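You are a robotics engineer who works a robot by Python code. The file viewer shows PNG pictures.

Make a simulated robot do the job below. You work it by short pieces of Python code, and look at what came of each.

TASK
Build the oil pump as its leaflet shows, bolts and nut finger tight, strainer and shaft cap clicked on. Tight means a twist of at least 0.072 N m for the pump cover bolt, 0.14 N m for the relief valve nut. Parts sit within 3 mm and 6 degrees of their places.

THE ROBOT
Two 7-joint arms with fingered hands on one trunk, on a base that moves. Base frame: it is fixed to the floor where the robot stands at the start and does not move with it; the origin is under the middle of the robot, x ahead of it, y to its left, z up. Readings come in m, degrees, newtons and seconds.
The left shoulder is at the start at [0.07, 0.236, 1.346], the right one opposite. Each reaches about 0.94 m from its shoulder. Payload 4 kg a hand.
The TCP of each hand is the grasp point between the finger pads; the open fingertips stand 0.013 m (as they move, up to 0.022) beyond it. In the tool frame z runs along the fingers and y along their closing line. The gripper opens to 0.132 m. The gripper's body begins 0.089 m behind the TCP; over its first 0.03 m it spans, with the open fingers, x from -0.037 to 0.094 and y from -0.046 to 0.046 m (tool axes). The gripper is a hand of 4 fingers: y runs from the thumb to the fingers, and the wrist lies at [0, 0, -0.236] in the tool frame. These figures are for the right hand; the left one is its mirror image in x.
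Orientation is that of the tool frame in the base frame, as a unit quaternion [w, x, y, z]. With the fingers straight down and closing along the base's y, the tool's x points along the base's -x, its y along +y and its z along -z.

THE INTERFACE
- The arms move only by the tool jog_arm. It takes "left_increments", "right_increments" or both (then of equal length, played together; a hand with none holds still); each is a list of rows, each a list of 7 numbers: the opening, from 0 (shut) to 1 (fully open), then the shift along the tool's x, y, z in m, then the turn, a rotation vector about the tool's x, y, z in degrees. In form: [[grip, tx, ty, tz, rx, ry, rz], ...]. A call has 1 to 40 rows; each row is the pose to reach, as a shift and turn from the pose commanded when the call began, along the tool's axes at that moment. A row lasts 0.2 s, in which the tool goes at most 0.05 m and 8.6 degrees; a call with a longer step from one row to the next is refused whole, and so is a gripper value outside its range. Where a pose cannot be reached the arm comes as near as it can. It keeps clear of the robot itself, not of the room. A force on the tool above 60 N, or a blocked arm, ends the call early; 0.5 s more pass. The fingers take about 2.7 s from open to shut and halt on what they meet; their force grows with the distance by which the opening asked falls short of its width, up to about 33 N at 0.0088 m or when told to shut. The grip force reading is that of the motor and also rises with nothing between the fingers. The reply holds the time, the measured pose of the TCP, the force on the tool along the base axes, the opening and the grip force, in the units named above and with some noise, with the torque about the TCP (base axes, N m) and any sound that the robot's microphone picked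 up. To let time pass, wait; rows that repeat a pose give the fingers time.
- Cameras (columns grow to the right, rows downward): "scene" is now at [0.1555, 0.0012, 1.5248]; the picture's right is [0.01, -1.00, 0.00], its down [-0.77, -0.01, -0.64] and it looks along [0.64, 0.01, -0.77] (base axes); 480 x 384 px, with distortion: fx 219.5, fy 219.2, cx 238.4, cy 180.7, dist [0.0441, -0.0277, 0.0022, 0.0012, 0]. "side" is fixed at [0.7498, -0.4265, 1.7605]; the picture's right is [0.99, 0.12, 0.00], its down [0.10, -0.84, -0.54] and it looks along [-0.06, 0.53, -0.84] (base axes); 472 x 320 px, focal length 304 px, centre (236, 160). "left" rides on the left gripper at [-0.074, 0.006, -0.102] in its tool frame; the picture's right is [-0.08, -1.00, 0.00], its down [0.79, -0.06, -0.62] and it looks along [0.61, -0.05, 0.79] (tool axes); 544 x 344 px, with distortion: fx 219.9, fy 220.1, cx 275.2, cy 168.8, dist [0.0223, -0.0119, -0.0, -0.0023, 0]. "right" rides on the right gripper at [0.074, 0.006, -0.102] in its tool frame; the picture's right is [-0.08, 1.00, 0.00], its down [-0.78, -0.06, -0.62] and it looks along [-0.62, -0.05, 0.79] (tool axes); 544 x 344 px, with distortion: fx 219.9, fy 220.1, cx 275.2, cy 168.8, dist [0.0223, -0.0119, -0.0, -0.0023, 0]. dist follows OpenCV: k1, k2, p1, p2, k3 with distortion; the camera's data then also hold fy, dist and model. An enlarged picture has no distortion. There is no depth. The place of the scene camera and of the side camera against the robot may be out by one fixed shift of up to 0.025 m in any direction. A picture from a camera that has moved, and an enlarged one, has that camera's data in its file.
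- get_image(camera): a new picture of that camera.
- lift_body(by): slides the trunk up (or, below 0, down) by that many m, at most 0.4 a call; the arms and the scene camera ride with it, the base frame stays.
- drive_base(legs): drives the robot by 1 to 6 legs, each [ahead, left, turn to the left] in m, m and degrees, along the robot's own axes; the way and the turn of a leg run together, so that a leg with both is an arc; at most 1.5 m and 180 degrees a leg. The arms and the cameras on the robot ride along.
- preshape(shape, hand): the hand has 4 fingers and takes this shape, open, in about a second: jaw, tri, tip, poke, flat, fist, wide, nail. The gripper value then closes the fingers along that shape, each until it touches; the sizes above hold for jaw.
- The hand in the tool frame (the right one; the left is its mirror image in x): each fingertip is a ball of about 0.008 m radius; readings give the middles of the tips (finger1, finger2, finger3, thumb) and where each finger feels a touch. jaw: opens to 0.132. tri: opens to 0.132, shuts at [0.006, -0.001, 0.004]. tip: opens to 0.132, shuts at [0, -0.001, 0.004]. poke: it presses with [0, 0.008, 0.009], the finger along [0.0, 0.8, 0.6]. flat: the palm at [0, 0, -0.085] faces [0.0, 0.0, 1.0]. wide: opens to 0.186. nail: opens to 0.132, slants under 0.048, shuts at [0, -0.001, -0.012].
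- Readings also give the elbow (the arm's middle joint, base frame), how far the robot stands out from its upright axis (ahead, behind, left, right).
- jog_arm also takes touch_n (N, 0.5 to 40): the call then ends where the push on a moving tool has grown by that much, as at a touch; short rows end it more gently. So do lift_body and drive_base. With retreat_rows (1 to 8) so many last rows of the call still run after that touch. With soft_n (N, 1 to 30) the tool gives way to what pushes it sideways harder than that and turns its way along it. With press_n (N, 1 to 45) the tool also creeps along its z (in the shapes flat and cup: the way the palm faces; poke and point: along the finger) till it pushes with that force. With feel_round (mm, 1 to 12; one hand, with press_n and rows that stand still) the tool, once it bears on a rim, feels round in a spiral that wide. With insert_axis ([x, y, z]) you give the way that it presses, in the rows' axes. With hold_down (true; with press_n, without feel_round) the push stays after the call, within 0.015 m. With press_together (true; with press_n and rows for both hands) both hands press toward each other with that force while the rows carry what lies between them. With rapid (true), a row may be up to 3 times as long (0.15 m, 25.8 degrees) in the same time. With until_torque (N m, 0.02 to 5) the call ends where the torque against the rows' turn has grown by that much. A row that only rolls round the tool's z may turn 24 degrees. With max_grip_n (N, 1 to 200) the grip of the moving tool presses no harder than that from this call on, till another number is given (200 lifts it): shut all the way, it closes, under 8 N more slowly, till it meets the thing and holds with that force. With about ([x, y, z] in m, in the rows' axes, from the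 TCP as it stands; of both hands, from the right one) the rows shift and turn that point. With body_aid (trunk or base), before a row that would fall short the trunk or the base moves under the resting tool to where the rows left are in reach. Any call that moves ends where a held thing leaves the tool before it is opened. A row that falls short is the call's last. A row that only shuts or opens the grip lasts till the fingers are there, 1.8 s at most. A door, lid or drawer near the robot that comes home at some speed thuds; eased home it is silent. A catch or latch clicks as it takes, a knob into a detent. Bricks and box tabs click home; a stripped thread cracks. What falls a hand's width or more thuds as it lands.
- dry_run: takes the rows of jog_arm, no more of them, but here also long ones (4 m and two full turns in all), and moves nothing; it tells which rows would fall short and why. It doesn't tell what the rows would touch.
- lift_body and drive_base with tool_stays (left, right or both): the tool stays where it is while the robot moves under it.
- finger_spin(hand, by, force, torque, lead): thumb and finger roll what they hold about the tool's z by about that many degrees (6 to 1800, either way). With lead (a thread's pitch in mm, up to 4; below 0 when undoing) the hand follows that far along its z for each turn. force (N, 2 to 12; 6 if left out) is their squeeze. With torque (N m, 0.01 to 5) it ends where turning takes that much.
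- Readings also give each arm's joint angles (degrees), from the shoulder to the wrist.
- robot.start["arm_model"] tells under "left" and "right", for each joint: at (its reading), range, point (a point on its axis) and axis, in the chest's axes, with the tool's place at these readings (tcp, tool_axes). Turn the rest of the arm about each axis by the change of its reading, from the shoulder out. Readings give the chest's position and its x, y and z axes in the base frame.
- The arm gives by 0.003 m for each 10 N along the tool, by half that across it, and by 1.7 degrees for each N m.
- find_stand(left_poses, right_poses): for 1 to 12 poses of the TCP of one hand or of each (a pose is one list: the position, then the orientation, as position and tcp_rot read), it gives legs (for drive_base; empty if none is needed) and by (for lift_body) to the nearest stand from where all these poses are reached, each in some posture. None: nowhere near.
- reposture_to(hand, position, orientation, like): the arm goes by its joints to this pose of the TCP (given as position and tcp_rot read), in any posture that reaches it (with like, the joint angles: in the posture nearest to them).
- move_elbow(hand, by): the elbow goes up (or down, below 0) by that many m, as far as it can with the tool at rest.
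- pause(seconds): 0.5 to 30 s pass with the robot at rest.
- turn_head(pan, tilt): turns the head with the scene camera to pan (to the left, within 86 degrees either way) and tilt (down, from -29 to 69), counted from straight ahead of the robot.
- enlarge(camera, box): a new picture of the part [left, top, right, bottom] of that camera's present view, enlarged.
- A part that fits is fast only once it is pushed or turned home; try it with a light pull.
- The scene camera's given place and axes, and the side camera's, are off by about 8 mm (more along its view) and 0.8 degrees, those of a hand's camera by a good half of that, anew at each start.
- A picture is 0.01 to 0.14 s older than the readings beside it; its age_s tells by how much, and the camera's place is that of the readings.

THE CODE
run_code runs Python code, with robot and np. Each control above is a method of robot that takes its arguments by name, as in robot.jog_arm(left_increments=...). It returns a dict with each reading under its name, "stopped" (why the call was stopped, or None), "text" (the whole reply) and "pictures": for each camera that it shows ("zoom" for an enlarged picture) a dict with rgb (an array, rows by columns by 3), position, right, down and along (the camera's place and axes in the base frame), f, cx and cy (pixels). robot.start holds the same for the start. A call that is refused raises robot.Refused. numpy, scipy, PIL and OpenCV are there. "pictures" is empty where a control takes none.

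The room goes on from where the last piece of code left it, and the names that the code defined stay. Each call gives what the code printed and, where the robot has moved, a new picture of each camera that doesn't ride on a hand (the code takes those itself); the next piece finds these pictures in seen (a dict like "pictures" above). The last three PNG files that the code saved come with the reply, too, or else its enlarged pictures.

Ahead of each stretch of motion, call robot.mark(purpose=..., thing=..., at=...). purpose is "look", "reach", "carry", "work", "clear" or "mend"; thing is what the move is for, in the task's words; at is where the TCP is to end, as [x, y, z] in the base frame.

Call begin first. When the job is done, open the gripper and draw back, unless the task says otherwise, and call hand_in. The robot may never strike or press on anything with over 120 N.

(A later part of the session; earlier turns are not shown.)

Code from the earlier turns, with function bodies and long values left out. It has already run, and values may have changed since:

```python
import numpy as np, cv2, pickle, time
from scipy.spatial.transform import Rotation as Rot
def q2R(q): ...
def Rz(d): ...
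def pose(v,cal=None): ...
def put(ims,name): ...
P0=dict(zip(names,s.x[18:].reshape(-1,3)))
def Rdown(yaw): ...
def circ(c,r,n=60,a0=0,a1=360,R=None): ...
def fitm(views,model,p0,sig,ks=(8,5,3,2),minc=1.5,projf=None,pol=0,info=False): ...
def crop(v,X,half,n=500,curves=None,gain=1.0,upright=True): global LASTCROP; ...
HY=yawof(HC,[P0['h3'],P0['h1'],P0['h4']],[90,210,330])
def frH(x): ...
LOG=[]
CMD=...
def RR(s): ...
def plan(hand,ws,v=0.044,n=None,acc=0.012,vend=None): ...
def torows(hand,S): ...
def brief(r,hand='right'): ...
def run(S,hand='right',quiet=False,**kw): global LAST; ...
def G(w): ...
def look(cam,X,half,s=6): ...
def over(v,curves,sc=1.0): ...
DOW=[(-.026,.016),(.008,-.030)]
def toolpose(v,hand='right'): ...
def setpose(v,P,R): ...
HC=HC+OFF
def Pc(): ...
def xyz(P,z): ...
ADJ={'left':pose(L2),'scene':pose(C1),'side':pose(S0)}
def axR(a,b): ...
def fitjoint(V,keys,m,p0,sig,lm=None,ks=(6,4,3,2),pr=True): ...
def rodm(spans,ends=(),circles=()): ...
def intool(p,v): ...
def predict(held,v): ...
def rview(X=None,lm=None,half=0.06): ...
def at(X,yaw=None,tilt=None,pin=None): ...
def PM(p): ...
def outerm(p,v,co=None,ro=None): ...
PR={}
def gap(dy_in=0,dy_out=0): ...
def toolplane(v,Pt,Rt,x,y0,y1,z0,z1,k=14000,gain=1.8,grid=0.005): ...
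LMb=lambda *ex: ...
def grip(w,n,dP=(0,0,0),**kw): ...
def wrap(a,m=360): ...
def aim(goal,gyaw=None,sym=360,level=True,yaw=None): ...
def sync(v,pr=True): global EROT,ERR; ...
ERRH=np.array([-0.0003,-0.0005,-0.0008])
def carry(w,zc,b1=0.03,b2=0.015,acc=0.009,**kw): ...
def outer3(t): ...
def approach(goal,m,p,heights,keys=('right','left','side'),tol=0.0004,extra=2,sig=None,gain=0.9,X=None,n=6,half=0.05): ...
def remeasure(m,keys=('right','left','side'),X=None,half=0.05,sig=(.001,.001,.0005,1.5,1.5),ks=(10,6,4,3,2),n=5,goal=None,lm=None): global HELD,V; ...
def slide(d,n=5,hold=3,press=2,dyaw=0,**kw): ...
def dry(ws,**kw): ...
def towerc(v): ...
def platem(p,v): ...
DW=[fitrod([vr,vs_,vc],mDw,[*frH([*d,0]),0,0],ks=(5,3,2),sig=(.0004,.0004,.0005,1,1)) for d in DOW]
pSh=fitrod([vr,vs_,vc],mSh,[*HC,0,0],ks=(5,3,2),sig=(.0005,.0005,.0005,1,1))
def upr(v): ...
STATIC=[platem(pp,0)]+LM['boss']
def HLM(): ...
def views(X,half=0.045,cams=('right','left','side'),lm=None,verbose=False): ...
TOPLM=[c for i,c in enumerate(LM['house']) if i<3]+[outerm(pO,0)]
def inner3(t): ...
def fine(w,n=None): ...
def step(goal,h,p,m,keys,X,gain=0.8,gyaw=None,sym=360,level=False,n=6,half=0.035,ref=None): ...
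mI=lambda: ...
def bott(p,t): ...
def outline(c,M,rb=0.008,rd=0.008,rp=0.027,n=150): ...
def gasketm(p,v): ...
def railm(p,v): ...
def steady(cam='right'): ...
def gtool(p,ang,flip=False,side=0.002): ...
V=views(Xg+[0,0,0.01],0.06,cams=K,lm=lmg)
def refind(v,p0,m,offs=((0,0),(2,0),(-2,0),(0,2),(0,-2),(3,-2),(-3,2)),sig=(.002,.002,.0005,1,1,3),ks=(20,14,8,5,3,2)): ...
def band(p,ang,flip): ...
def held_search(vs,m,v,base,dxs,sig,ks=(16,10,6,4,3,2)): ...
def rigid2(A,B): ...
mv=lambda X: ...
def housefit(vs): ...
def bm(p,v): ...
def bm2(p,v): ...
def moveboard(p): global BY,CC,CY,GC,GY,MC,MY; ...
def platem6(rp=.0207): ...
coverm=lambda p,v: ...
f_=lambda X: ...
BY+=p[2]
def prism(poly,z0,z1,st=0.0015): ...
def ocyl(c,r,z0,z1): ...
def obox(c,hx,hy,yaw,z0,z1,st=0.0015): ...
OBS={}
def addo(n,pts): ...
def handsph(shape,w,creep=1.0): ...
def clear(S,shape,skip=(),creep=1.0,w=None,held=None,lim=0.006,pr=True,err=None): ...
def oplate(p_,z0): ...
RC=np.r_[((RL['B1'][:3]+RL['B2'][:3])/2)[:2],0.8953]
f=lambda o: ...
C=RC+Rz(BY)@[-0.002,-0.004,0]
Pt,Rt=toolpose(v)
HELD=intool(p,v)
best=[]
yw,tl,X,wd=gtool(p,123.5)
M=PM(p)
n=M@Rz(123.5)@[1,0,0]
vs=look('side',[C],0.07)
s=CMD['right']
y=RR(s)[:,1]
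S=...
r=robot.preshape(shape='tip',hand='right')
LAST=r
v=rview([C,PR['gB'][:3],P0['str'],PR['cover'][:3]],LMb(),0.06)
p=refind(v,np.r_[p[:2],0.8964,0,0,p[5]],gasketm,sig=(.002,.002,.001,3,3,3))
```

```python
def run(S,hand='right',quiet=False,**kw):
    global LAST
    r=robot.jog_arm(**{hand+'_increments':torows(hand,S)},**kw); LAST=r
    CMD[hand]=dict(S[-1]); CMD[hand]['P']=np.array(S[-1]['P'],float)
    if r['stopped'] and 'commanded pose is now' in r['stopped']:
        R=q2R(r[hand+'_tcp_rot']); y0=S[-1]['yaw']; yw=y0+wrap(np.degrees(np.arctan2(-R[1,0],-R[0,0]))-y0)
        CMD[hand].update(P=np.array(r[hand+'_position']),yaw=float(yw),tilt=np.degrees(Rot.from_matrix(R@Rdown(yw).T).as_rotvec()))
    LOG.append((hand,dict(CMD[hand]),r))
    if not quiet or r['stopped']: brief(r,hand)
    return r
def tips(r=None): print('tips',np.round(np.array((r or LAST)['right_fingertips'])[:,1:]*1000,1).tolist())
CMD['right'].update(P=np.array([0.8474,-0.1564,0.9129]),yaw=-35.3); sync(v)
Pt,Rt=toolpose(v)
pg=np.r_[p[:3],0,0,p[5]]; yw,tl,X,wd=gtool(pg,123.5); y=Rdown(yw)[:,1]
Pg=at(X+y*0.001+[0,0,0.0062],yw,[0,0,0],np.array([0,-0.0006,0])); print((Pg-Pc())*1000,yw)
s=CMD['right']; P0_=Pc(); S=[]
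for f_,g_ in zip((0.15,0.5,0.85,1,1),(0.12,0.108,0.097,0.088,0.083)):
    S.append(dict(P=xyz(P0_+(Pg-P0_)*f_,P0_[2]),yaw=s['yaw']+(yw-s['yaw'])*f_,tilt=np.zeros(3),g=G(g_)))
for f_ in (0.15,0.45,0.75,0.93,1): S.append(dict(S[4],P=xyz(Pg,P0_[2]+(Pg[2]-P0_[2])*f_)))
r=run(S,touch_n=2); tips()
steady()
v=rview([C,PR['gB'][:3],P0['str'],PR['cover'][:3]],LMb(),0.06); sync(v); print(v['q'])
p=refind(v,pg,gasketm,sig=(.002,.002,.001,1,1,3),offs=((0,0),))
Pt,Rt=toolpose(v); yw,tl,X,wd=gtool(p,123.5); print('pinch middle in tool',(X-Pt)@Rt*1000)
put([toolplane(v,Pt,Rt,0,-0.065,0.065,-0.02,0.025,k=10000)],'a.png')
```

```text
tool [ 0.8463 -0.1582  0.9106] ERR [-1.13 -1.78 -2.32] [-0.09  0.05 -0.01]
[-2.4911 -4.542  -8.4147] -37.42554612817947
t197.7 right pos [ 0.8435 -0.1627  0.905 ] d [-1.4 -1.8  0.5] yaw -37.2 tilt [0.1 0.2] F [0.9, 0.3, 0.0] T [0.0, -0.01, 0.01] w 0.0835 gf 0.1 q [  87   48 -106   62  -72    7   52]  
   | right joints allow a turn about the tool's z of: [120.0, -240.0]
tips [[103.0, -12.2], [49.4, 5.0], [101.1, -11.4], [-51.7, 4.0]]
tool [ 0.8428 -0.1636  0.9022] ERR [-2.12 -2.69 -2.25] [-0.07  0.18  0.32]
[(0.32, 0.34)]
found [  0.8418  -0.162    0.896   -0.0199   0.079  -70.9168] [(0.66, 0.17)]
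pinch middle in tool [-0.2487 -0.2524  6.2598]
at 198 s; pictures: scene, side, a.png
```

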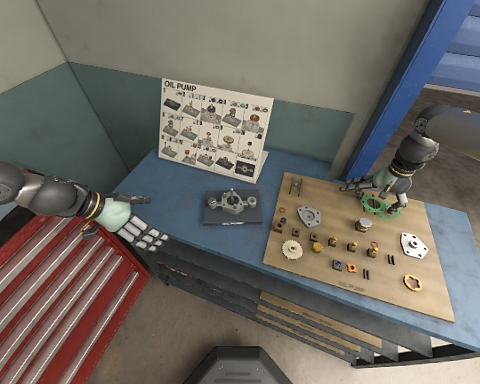

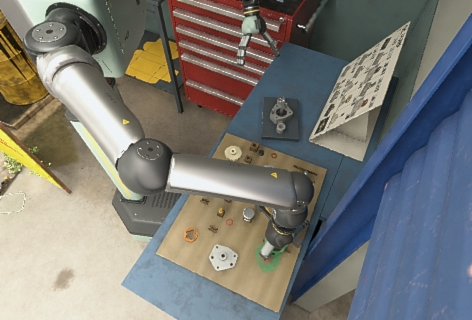

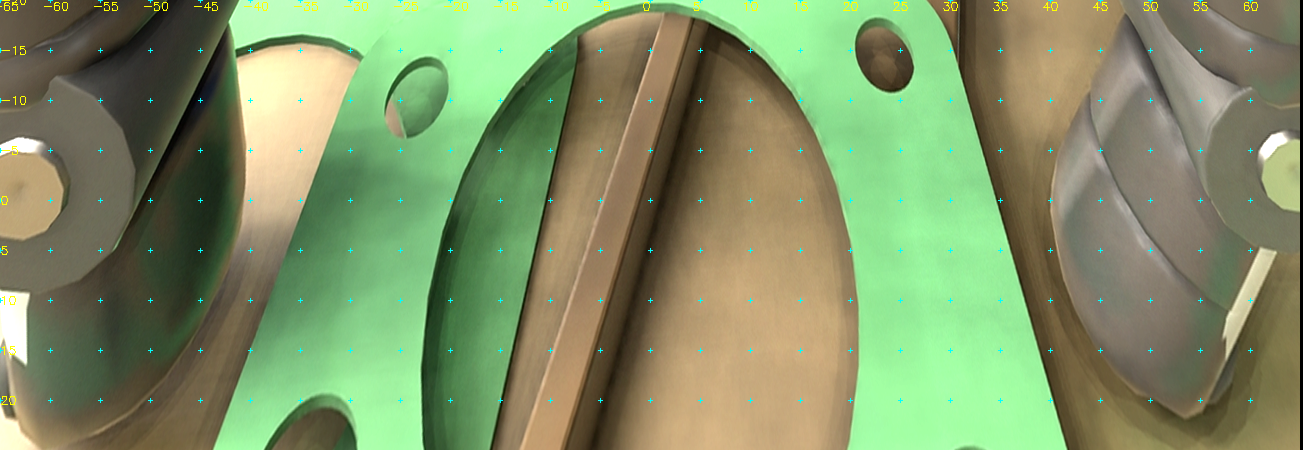

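```python
s=CMD['right']; P=s['P']; y=RR(s)[:,1]
S=[dict(s,P=P+y*0.002-[0,0,0.0008],g=G(0.083)),dict(s,P=P+y*0.0045-[0,0,0.0012],g=G(0.080)),dict(s,P=P+y*0.006-[0,0,0.0016],g=G(0.076)),dict(s,P=P+y*0.0065-[0,0,0.0019],g=G(0.072)),dict(s,P=P+y*0.0065-[0,0,0.0019],g=G(0.069)),dict(s,P=P+y*0.0065-[0,0,0.0019],g=G(0.069))]
r=run(S,max_grip_n=3); tips()
steady()
v=rview([C,PR['gB'][:3],P0['str'],PR['cover'][:3]],LMb(),0.06); sync(v); print(v['q'])
p=refind(v,np.r_[p[:3]+y*0.006,0,0,p[5]],gasketm,sig=(.002,.002,.001,2,2,3))
Pt,Rt=toolpose(v)
def edgesT(p,Pt,Rt):
    yw,tl,X,wd=gtool(p,123.5); n=PM(p)@Rz(123.5)@[1,0,0]; print('top edges in tool',np.round((X+n*wd/2-Pt)@Rt*1000,1),np.round((X-n*wd/2-Pt)@Rt*1000,1))
edgesT(p,Pt,Rt); HELD=intool(p,v)
put([toolplane(v,Pt,Rt,0,-0.065,0.065,-0.02,0.025,k=10000)],'a.png')
```

```text
t199.4 right pos [ 0.849  -0.1568  0.9026] d [ 0.1 -1.   0. ] yaw -37.2 tilt [0.1 0.1] F [-0.5, 0.4, 3.0] T [0.05, -0.05, 0.02] w 0.0711 gf 3.1 q [  86   47 -106   60  -72    7   52]  
   | left_mean force: [0.19, 0.21, 0.15]
   | right_mean force: [0.05, 0.67, 2.14]
   | right_touch: [-, [-0.0009, 0.0402, 0.0107], -, [0.0008, -0.0369, 0.005]]
   | right joints allow a turn about the tool's z of: [130.0, -240.0]
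tips [[92.1, -3.7], [42.2, 5.0], [97.0, -7.6], [-45.2, 3.8]]
tool [ 0.8482 -0.1577  0.9007] ERR [-0.7  -1.91 -1.84] [0.09 0.06 0.38]
[(0.32, 0.31)]
found [  0.8461  -0.1556   0.8961   0.2735  -0.0072 -68.9999] [(0.62, 0.19)]
top edges in tool [ 1.8 36.2  4.6] [ -0.1 -37.    4.8]
at 199 s; pictures: scene, side, a.png
```

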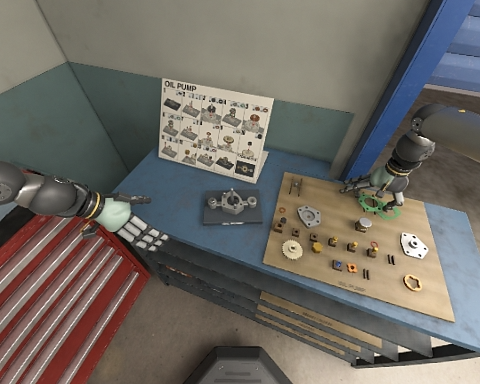

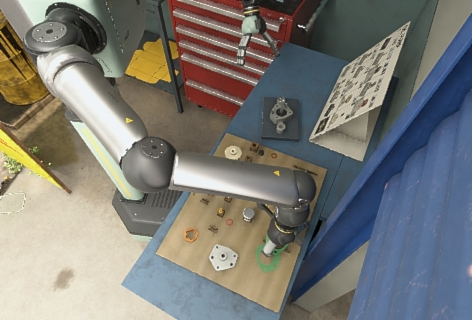

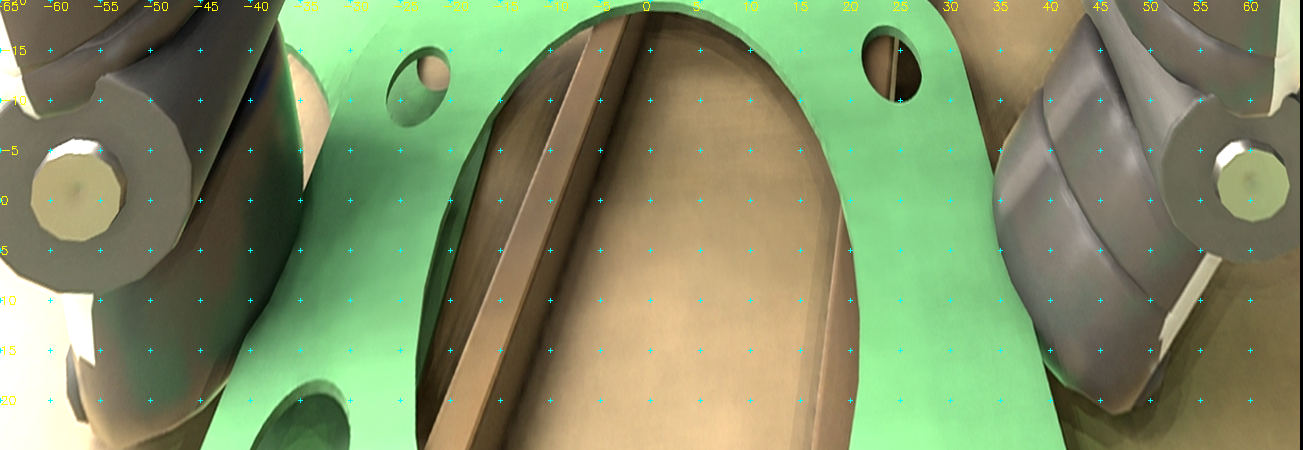

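```python
robot.mark(purpose='carry',thing='gasket',at=[0.8325,0.3073,0.930])
s=CMD['right']; S=[dict(s,P=s['P']+[0,0,z]) for z in (0.001,0.0035,0.008,0.014,0.019,0.022)]
r=run(S); tips()
steady()
v=rview([C+[0,0,0.02],PR['gB'][:3],P0['str'],PR['cover'][:3]],LMb(),0.06); sync(v); print(v['q'])
Pt,Rt=toolpose(v)
p=held_search([v],gasketm,v,HELD,[(0,0,0),(0,2,0),(0,-2,0),(0,0,0,0,5,0),(0,0,0,0,-5,0)],(.002,.002,.002,5,5,4)); HELD=intool(p,v); edgesT(p,Pt,Rt)
put([over(v,[gasketm(p,v)]+LMb(),0.45)],'a.png')
```

```text
t201.0 right pos [ 0.8497 -0.1577  0.9243] d [ 0.8 -1.9 -0.3] yaw -37.6 tilt [0.1 0.2] F [-0.3, -0.3, 0.6] T [0.02, 0.06, 0.0] w 0.0702 gf 3.5 q [  92   47 -111   63  -72   10   55]  
   | right_touch: [-, [-0.0007, 0.0358, 0.0044], -, [0.0001, -0.0377, 0.0062]]
   | right joints allow a turn about the tool's z of: [120.0, -240.0]
tips [[89.2, -2.6], [41.5, 5.2], [95.9, -6.7], [-45.2, 3.8]]
tool [ 0.8475 -0.1581  0.922 ] ERR [-1.4  -2.32 -2.55] [-0.01  0.1  -0.06]
[(0.33, 0.41)]
found [  0.8453  -0.1562   0.9166  -0.3585  -1.5655 -69.4915] [(0.59, 0.19)]
top edges in tool [ 1.8 35.9  4.9] [ -0.1 -37.2   5.8]
at 201 s; pictures: scene, side, a.png
```

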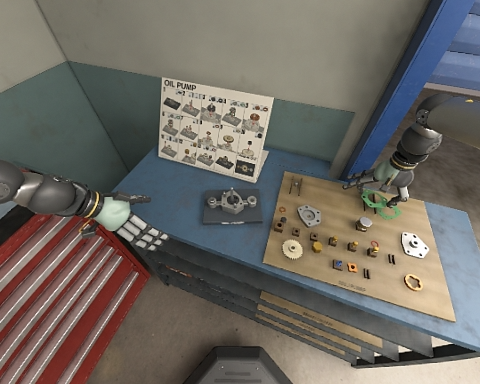

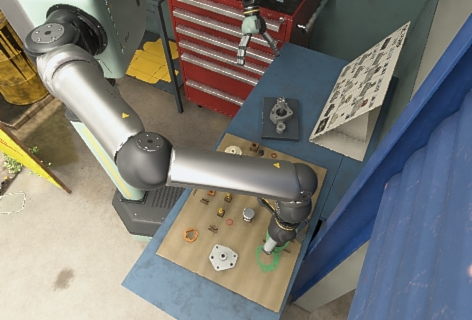

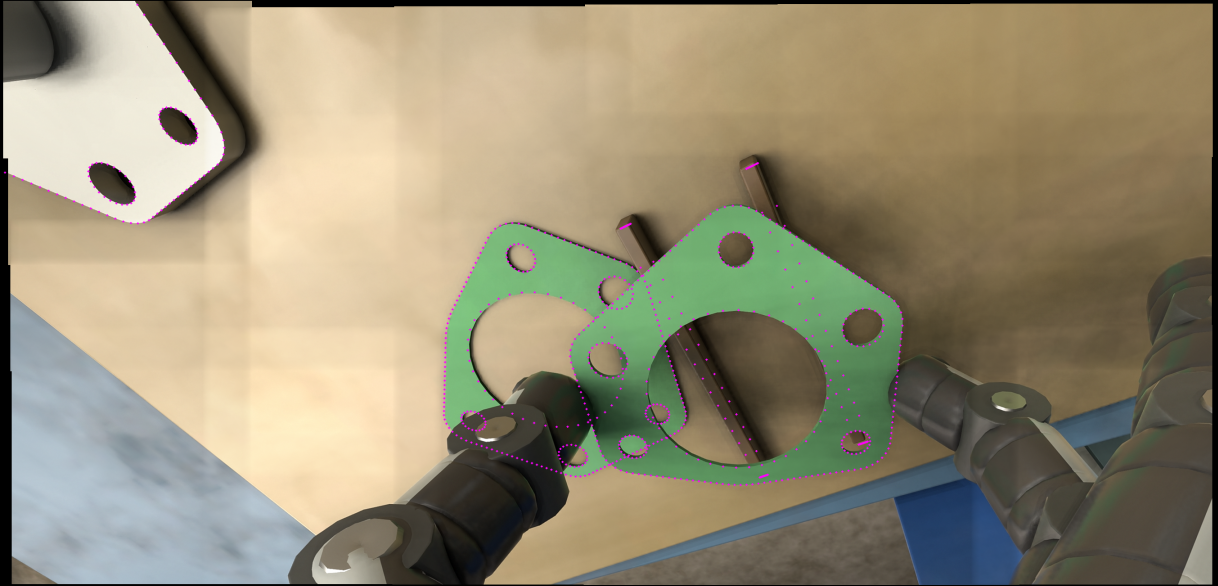

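```python
r=robot.pause(seconds=2); LAST=r; brief(r); tips()
steady()
v=rview([C+[0,0,0.02],PR['gB'][:3],P0['str'],PR['cover'][:3]],LMb(),0.06); sync(v); print(v['q'])
Pt,Rt=toolpose(v)
p=held_search([v],gasketm,v,HELD,[(0,0,0),(0,0,0,2,0,0),(0,0,0,-2,0,0)],(.002,.002,.002,5,5,4)); HELD=intool(p,v); edgesT(p,Pt,Rt)
put([over(v,[gasketm(p,v)]+LMb(),0.3)],'a.png')
```

```text
t203.0 right pos [ 0.8497 -0.1579  0.9239] d [ 0.8 -2.1 -0.7] yaw -37.6 tilt [0.1 0.2] F [-0.2, 0.0, -0.6] T [0.0, 0.02, 0.0] w 0.0702 gf 3.5 q [  92   47 -111   63  -72   10   55]  
   | left_mean force: [-0.26, 0.03, -0.08]
   | right_mean force: [0.07, 0.1, 0.13]
   | right_touch: [-, [0.0006, 0.0367, 0.0046], -, [-0.0006, -0.0373, 0.0062]]
tips [[89.2, -2.6], [41.5, 5.2], [95.9, -6.7], [-45.2, 3.8]]
tool [ 0.8474 -0.1582  0.9217] ERR [-1.46 -2.42 -2.9 ] [-0.03  0.11 -0.06]
[(0.33, 0.42)]
found [  0.8452  -0.1563   0.9163  -0.3361  -1.5716 -69.482 ] [(0.59, 0.18)]
top edges in tool [ 1.9 35.9  4.9] [ -0.1 -37.2   5.8]
at 203 s; pictures: scene, side, a.png
```

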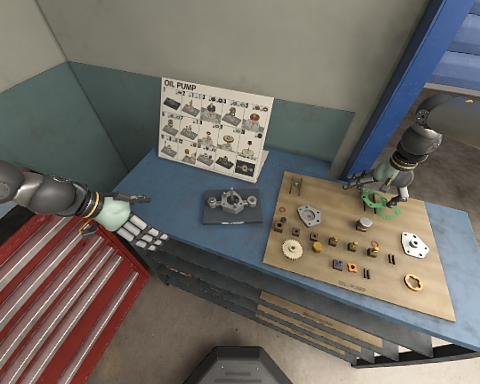

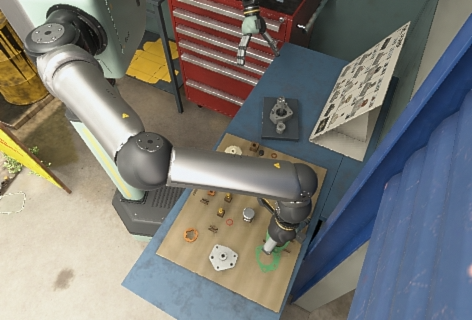

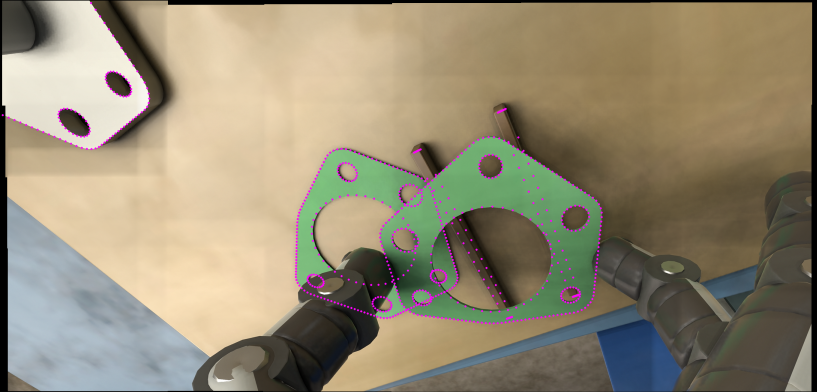

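```python
OBS.pop('gA',None)
ERR=np.array([-0.001,-0.0015,-0.002])
w=aim(xyz(HC,0.998),HY); print(w)
P=Pc()
ws=[dict(P=P+[0.002,0.02,0.04],b=0.03),dict(P=np.array([0.845,0.16,1.016]),yaw=w['yaw'],tilt=w['tilt'],b=0.06),dict(P=xyz(w['P'],1.014),b=0.012),dict(P=w['P'])]
S=plan('right',ws,acc=0.005,v=0.034)
hp=(gasketm(np.zeros(6),None)[0]@HELD[1].T+HELD[0])[::3]
o=clear(S,'tip',w=0.07,held=hp,lim=0.015)
print(robot.dry_run(right_increments=torows('right',S))['text'].split('\n')[0])
```

```text
{'P': array([0.8351, 0.3062, 1.0053]), 'yaw': np.float64(-55.72415916859726), 'tilt': array([0.8125, 1.3866, 0.    ])}
clearance: all over 15 mm | rows 22
every row is in reach
at 203 s; pictures: scene, side
```

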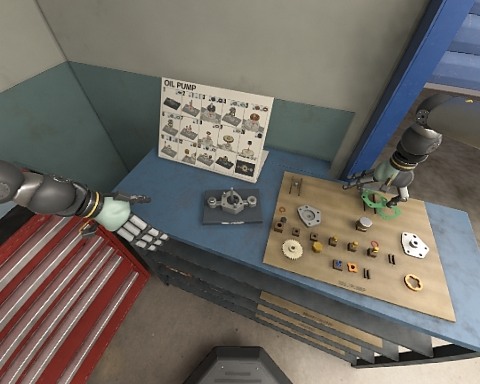

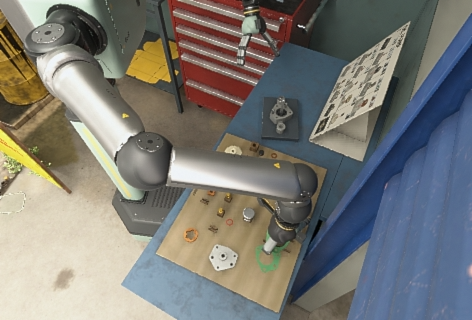

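```python
w=aim(xyz(HC,0.958),HY)
ws=[dict(P=P+[0.002,0.02,0.04],b=0.03),dict(P=np.array([0.845,0.16,1.018]),yaw=w['yaw'],tilt=w['tilt'],b=0.06),dict(P=xyz(w['P'],1.018),b=0.012),dict(P=w['P'])]
S=plan('right',ws[:3],acc=0.005,v=0.034)
S2=plan('right',ws,acc=0.005,v=0.034)
# slow through the corner over the shaft
S=S[:-1]; c=dict(S[-1]); S+=[dict(c,P=xyz(w['P'],z)) for z in (1.016,1.009,0.998,0.986,0.976,0.969,w['P'][2])]
o=clear(S,'tip',w=0.07,held=hp,lim=0.013)
r=run(S); tips()
steady()
p=remeasure(gasketm,X=xyz(HC,0.955),half=0.055,sig=(.001,.001,.001,2,2,1.5),n=6,goal=HC)
put([over(V['right'],[gasketm(p,V['right'])]+HLM(),0.5),over(V['left'],[gasketm(p,V['left'])],1.0)],'a.png')
```

```text
clearance: dowels/thumb 11.0 @28.0, dowels/held 12.9 @28.0 | rows 28
t209.6 right pos [0.8359 0.3063 0.9664] d [0.8 0.1 1.1] yaw -55.8 tilt [0.9 1.6] F [0.7, 0.0, 0.0] T [-0.02, -0.02, -0.02] w 0.0701 gf 3.0 q [ 100   -2 -118   66  -67   22  125]  
   | right_touch: [-, [0.0002, 0.0357, 0.0052], -, [-0.0006, -0.0367, 0.0063]]
   | right joints allow a turn about the tool's z of: [50.0, -320.0]
tips [[89.2, -2.6], [41.5, 5.2], [95.9, -6.7], [-45.2, 3.8]]
off [ 3.93  1.15 32.18] ang [ -0.67  -0.51 -87.69] | slip [ 0.3 -0.5 -1.9] [-0.6 -0.6  0.1] ERR [ 2.9 -0.3 -2.6] [(0.34, 0.23), (0.7, 0.16), (0.4, 0.58)] w 0.0701
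at 210 s; pictures: scene, side, a.png
```

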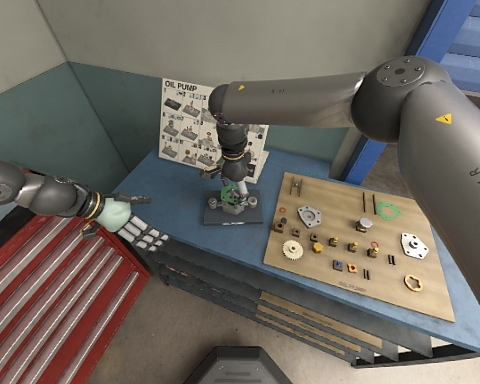

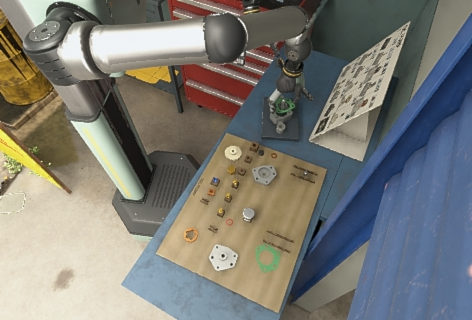

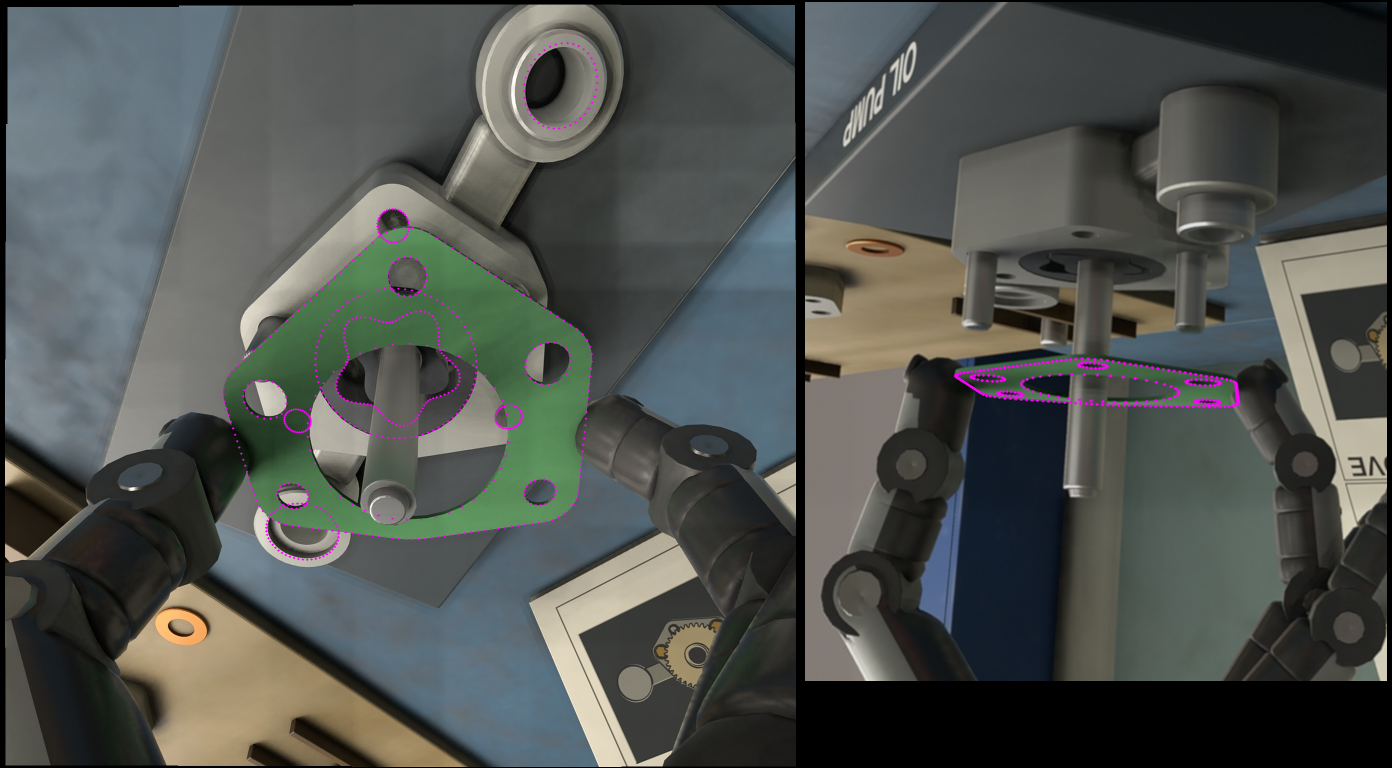

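```python
print(DW,pSh,len(STATIC),[len(c[0]) for c in STATIC])
vr,vl=V['right'],V['left']
put([over(vr,upr(vr)+STATIC+HLM(),0.6),over(vl,upr(vl)+STATIC+TOPLM,1.2)],'a.png')
print(vr['adj'],vl['adj'])
```

```text
[array([0.8475, 0.3339, 0.925 , 0.1259, 0.143 ]), array([ 0.8028,  0.2983,  0.9251, -0.3974,  0.1494])] [0.8325 0.3077 0.9249 0.1551 0.1398] 3 [80, 40, 50]
[ 0.0005  0.0002 -0.0016 -0.0041  0.0004  0.0026] [0.001  0.0003 0.0003 0.0026 0.008  0.0015]
at 210 s; pictures: a.png
```

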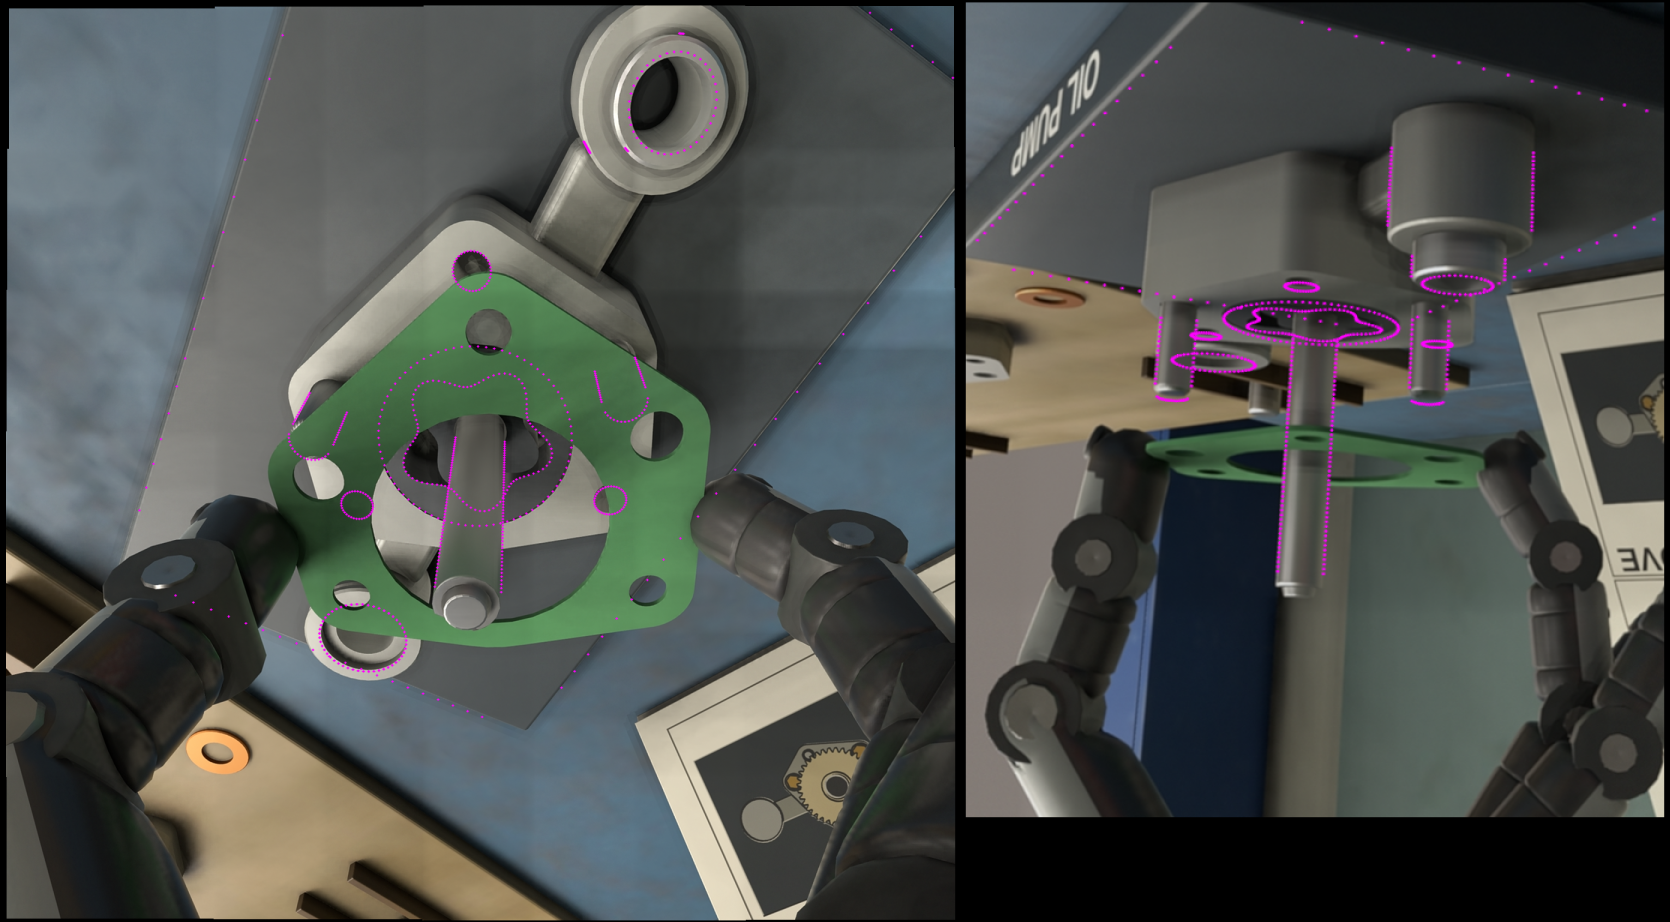

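```python
SHT=[circ([pSh[0]+0.00015,pSh[1]-0.00015,0.987],0.0031,24)]
def remeasure(m,keys=('right','left','side'),X=None,half=0.05,sig=(.001,.001,.0005,1.5,1.5),ks=(10,6,4,3,2),n=5,goal=None,lm=None):
    global HELD,V
    import io,contextlib
    with contextlib.redirect_stdout(io.StringIO()) as f:
        steady(); V=views(X,half,cams=keys); p=predict(HELD,V['right'])[:n]; H0=HELD
        p=fitjoint(V,keys,m,p,sig,ks=ks,lm=lm or (HLM()+STATIC[:1])); sync(V['right']); HELD=intool(p,V['right'])
    q=[l for l in f.getvalue().split('\n') if l.startswith('fit')][0]; q=q[q.index('[('):q.index(')]')+2]
    dR=np.degrees(Rot.from_matrix(HELD[1]@H0[1].T).as_rotvec())
    print('off',np.round((p[:3]-(HC if goal is None else goal))*1000,2),'ang',np.round(p[3:],2),'| in tool',np.round(HELD[0]*1000,1),'turned',np.round(dR,1),'ERR',np.round(ERR*1000,1),q,'w',LAST['right_grip_width']); return p
def dowoff(p,t=0.0011):
    M=PM(np.r_[p,0][:6]); o=[]
    for d,D in zip(DOW,DW):
        top=D[:3]+axR(D[3],D[4])[:,2]*0.020; h=p[:3]+M@[d[0],d[1],-t]; o.append(h-top)
    print('holes - dowel tops mm',np.round(np.array(o)*1000,2).tolist()); return np.array(o)
p=remeasure(gasketm,X=xyz(HC,0.955),half=0.055,sig=(.001,.001,.001,2,2,1.5),n=6,goal=HC); dowoff(p)
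p=step(HC,0.0245,p,gasketm,('right','left','side'),xyz(HC,0.95),gain=0.85,gyaw=HY,level=True,half=0.055); dowoff(p)
put([over(V['right'],[gasketm(p,V['right'])]+upr(V['right'])[:2],0.5),over(V['left'],[gasketm(p,V['left'])],1.0)],'a.png')
```

```text
off [ 3.95  1.17 32.15] ang [ -0.67  -0.51 -87.63] | in tool [2.9 0.2 5.6] turned [0. 0. 0.] ERR [ 2.9 -0.3 -2.6] [(0.33, 0.24), (0.74, 0.17), (0.38, 0.61)] w 0.0701
holes - dowel tops mm [[3.84, 1.28, 10.93], [3.95, 0.76, 10.85]]
cmd [-3.31 -1.07 -7.69] -> off [-0.55  0.15 26.03] ang [ -0.16  -0.5  -87.9 ] | in tool [2.9 0.2 5.6] turned [-0. -0. -0.] ERR [ 1.7 -0.3 -1. ] [(0.35, 0.26), (0.19, 0.56), (0.51, 0.57)] w 0.0701
holes - dowel tops mm [[-0.53, 0.2, 5.05], [-0.59, -0.11, 4.66]]
at 211 s; pictures: scene, side, a.png
```

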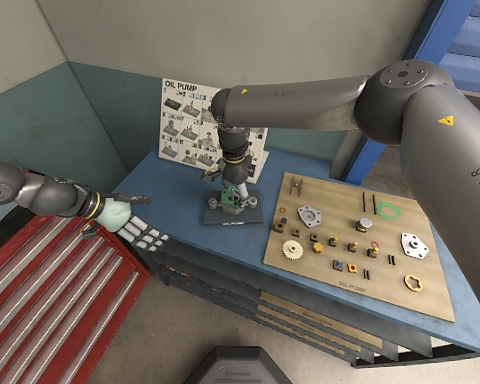

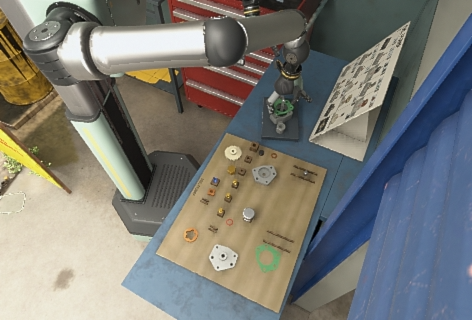

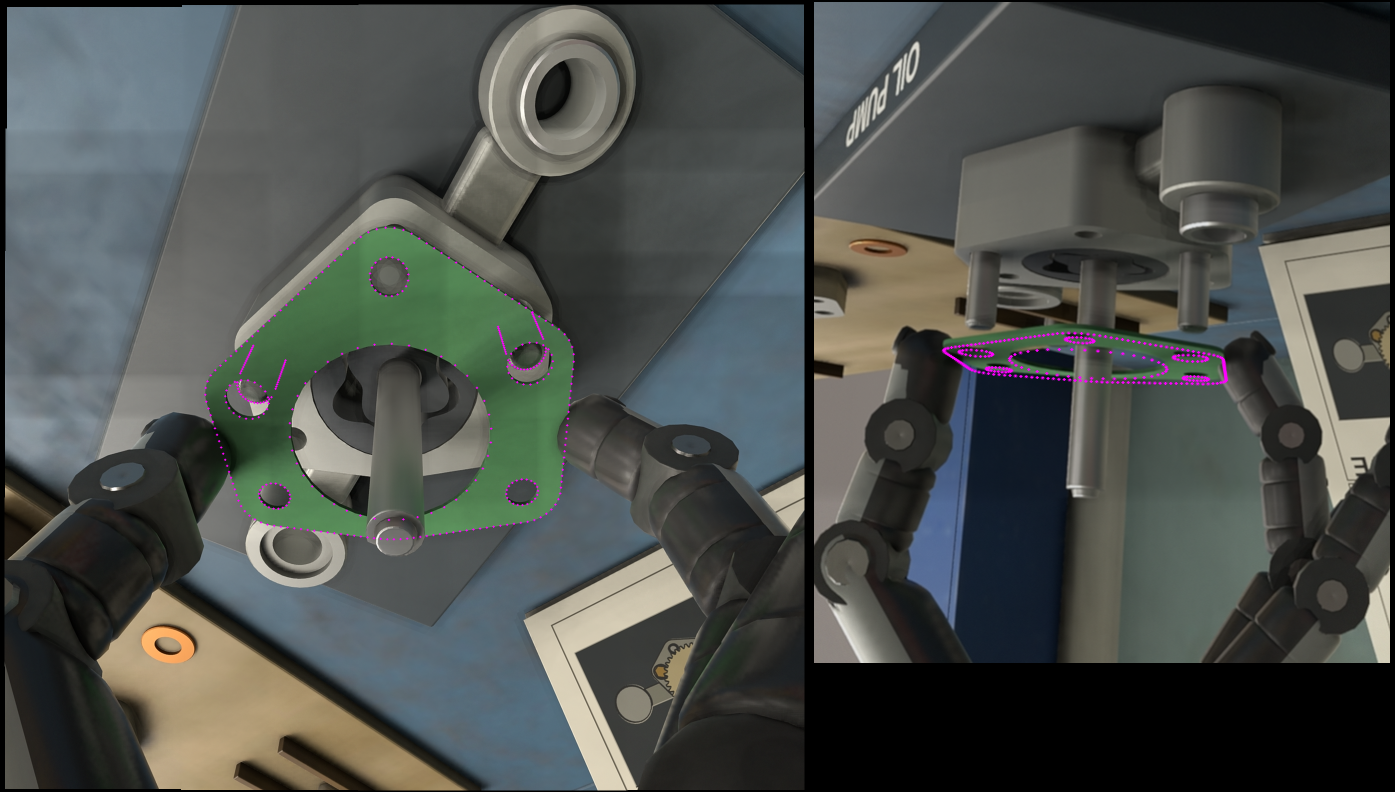

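```python
def refit(m,keys=('right','left','side'),sig=(.001,.001,.001,2,2,1.5),ks=(8,6,4,3,2),n=6,goal=None,lm=None,dzs=(0,-0.0017,0.0017)):
    global HELD
    import io,contextlib,re
    vr=V['right']; a0=vr['adj'].copy(); best=None; H0=HELD; al=pose(vr)[1][:,2]
    for dz in dzs:
        vr['adj']=a0+np.r_[al*(-dz/0.79),0,0,0]
        with contextlib.redirect_stdout(io.StringIO()) as f:
            p=fitjoint(V,keys,m,predict(HELD,vr)[:n],sig,ks=ks,lm=(lm or HLM()+STATIC[:1])+[c for c in EXTRA(vr)])
        q=[l for l in f.getvalue().split('\n') if l.startswith('fit')][0]; q=eval(q[q.index('[('):q.index(')]')+2])
        sc=sum(a*(0.3 if k=='side' else 1) for (a,b),k in zip(q,keys))
        if best is None or sc>best[0]: best=(sc,p,vr['adj'].copy(),q)
    _,p,vr['adj'],q=best; sync(vr,False); HELD=intool(p,vr)
    dR=np.degrees(Rot.from_matrix(HELD[1]@H0[1].T).as_rotvec())
    print('off',np.round((p[:3]-(HC if goal is None else goal))*1000,2),'ang',np.round(p[3:],2),'| in tool',np.round(HELD[0]*1000,1),'turned',np.round(dR,1),'ERR',np.round(ERR*1000,1),'vs reading',np.round((toolpose(vr)[0]-LAST['right_position'])*1000,1),q,'w',LAST['right_grip_width']); return p
def remeasure(m,keys=('right','left','side'),X=None,half=0.05,sig=(.001,.001,.0005,1.5,1.5),ks=(8,6,4,3,2),n=5,goal=None,lm=None):
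    global V
    import io,contextlib
    with contextlib.redirect_stdout(io.StringIO()):
        steady(); V=views(X,half,cams=keys)
    return refit(m,keys,sig,ks,n,goal,lm)
vr=V['right']
# measure the outer circles of the tower and boss, and the shaft top, as extra landmarks
EXTRA=lambda v:[rodm([(0.030,0.056,.005)])(pSh,v)]
p=refit(gasketm,dzs=(0,-0.001,-0.002,-0.003)); dowoff(p)
cs=[circ(frH([-.066,0,-.003]),.014,60),circ(frH([-.066,0,.0054]),.009,60),circ(frH([.064,0,-.002]),.015,60)]+SHT
put([over(vr,[gasketm(p,vr)]+upr(vr)[:3]+cs+HLM(),0.7),over(V['left'],[gasketm(p,V['left'])],1.0)],'a.png')
```

```text
off [-0.43  0.13 24.91] ang [ -0.24  -0.54 -87.86] | in tool [2.8 0.2 5.6] turned [ 0. -0.  0.] ERR [ 1.8 -0.3 -2.1] vs reading [ 1.9  0.4 -1.7] [(0.35, 0.31), (0.66, 0.2), (0.39, 0.53)] w 0.0701
holes - dowel tops mm [[-0.44, 0.19, 3.9], [-0.47, -0.16, 3.52]]
at 211 s; pictures: a.png
```

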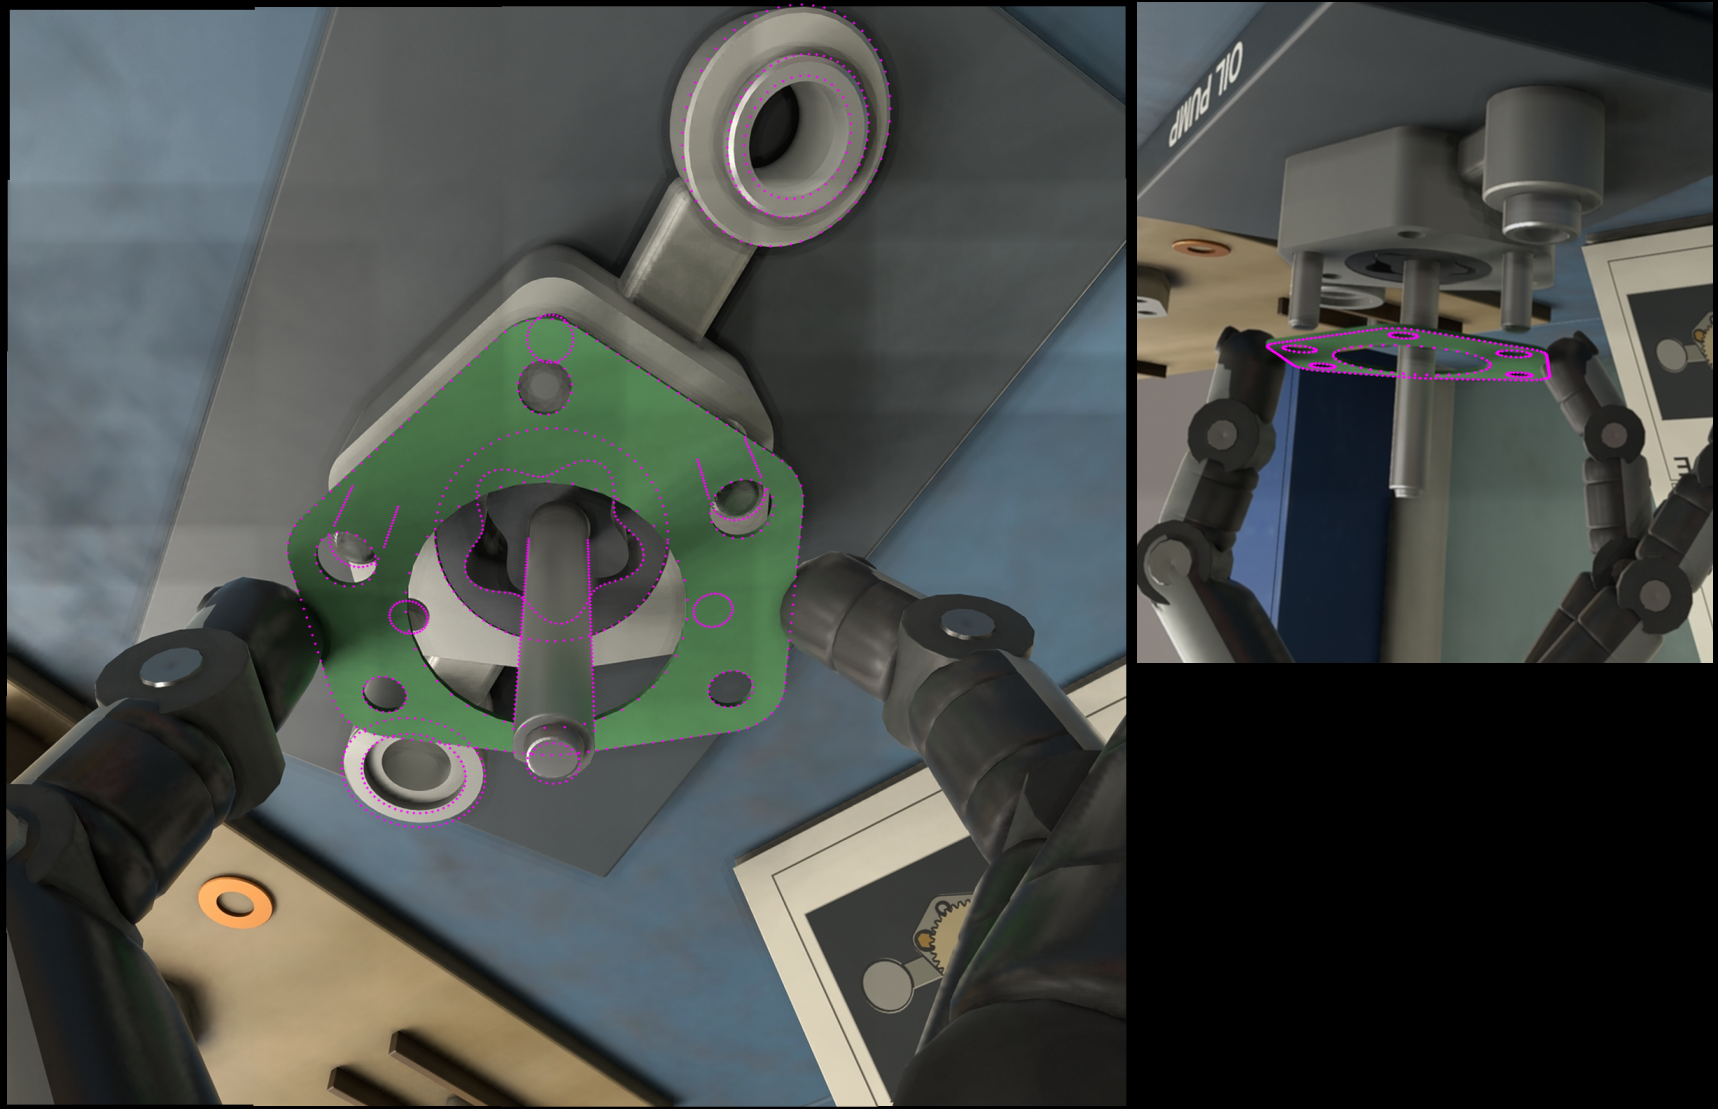

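```python
o=dowoff(p).mean(0)
fine(dict(P=Pc()+[-o[0]*0.8,-o[1]*0.8,-(o[2]-0.0006)]))
p=remeasure(gasketm,X=xyz(HC,0.95),half=0.055,sig=(.001,.001,.001,2,2,1.5),n=6,goal=HC); dowoff(p)
vr,vl=V['right'],V['left']
put([crop(v_,D[:3]+[0,0,0.02],0.009,330,gain=1.6) for v_ in (vr,vl) for D in DW],'a.png')
```

```text
holes - dowel tops mm [[-0.44, 0.19, 3.9], [-0.47, -0.16, 3.52]]
off [-0.71 -0.6  21.53] ang [ -0.24  -0.57 -87.75] | in tool [2.9 0.2 5.6] turned [-0. -0.  0.] ERR [ 1.2 -1.  -2.4] vs reading [ 2.7  1.  -2.9] [(0.35, 0.27), (0.64, 0.22), (0.41, 0.57)] w 0.0697
holes - dowel tops mm [[-0.76, -0.51, 0.53], [-0.72, -0.95, 0.12]]
at 213 s; pictures: scene, side, a.png
```

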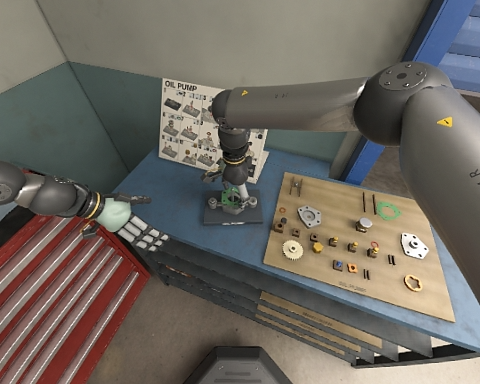

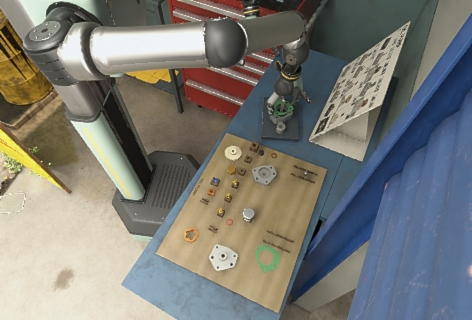

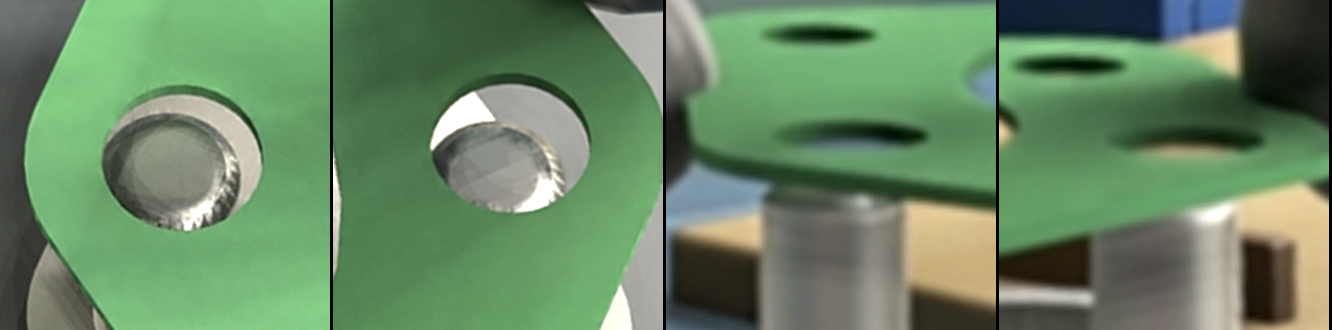

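```python
o=dowoff(p).mean(0)
fine(dict(P=Pc()+[-o[0]*0.9,-o[1]*0.9,-0.0002]))
p=remeasure(gasketm,X=xyz(HC,0.95),half=0.055,sig=(.001,.001,.001,2,2,1.5),n=6,goal=HC); dowoff(p)
vr,vl=V['right'],V['left']
put([crop(v_,D[:3]+[0,0,0.02],0.009,330,gain=1.6) for v_ in (vr,vl) for D in DW],'a.png')
```

```text
holes - dowel tops mm [[-0.76, -0.51, 0.53], [-0.72, -0.95, 0.12]]
off [-0.08  1.13 21.74] ang [ -0.25  -0.6  -87.72] | in tool [2.8 0.2 5.7] turned [ 0.  0. -0.] ERR [ 1.2  0.1 -2. ] vs reading [ 2.1 -0.1 -2.1] [(0.37, 0.32), (0.64, 0.29), (0.54, 0.66)] w 0.0697
holes - dowel tops mm [[-0.14, 1.22, 0.74], [-0.09, 0.78, 0.32]]
at 214 s; pictures: scene, side, a.png
```

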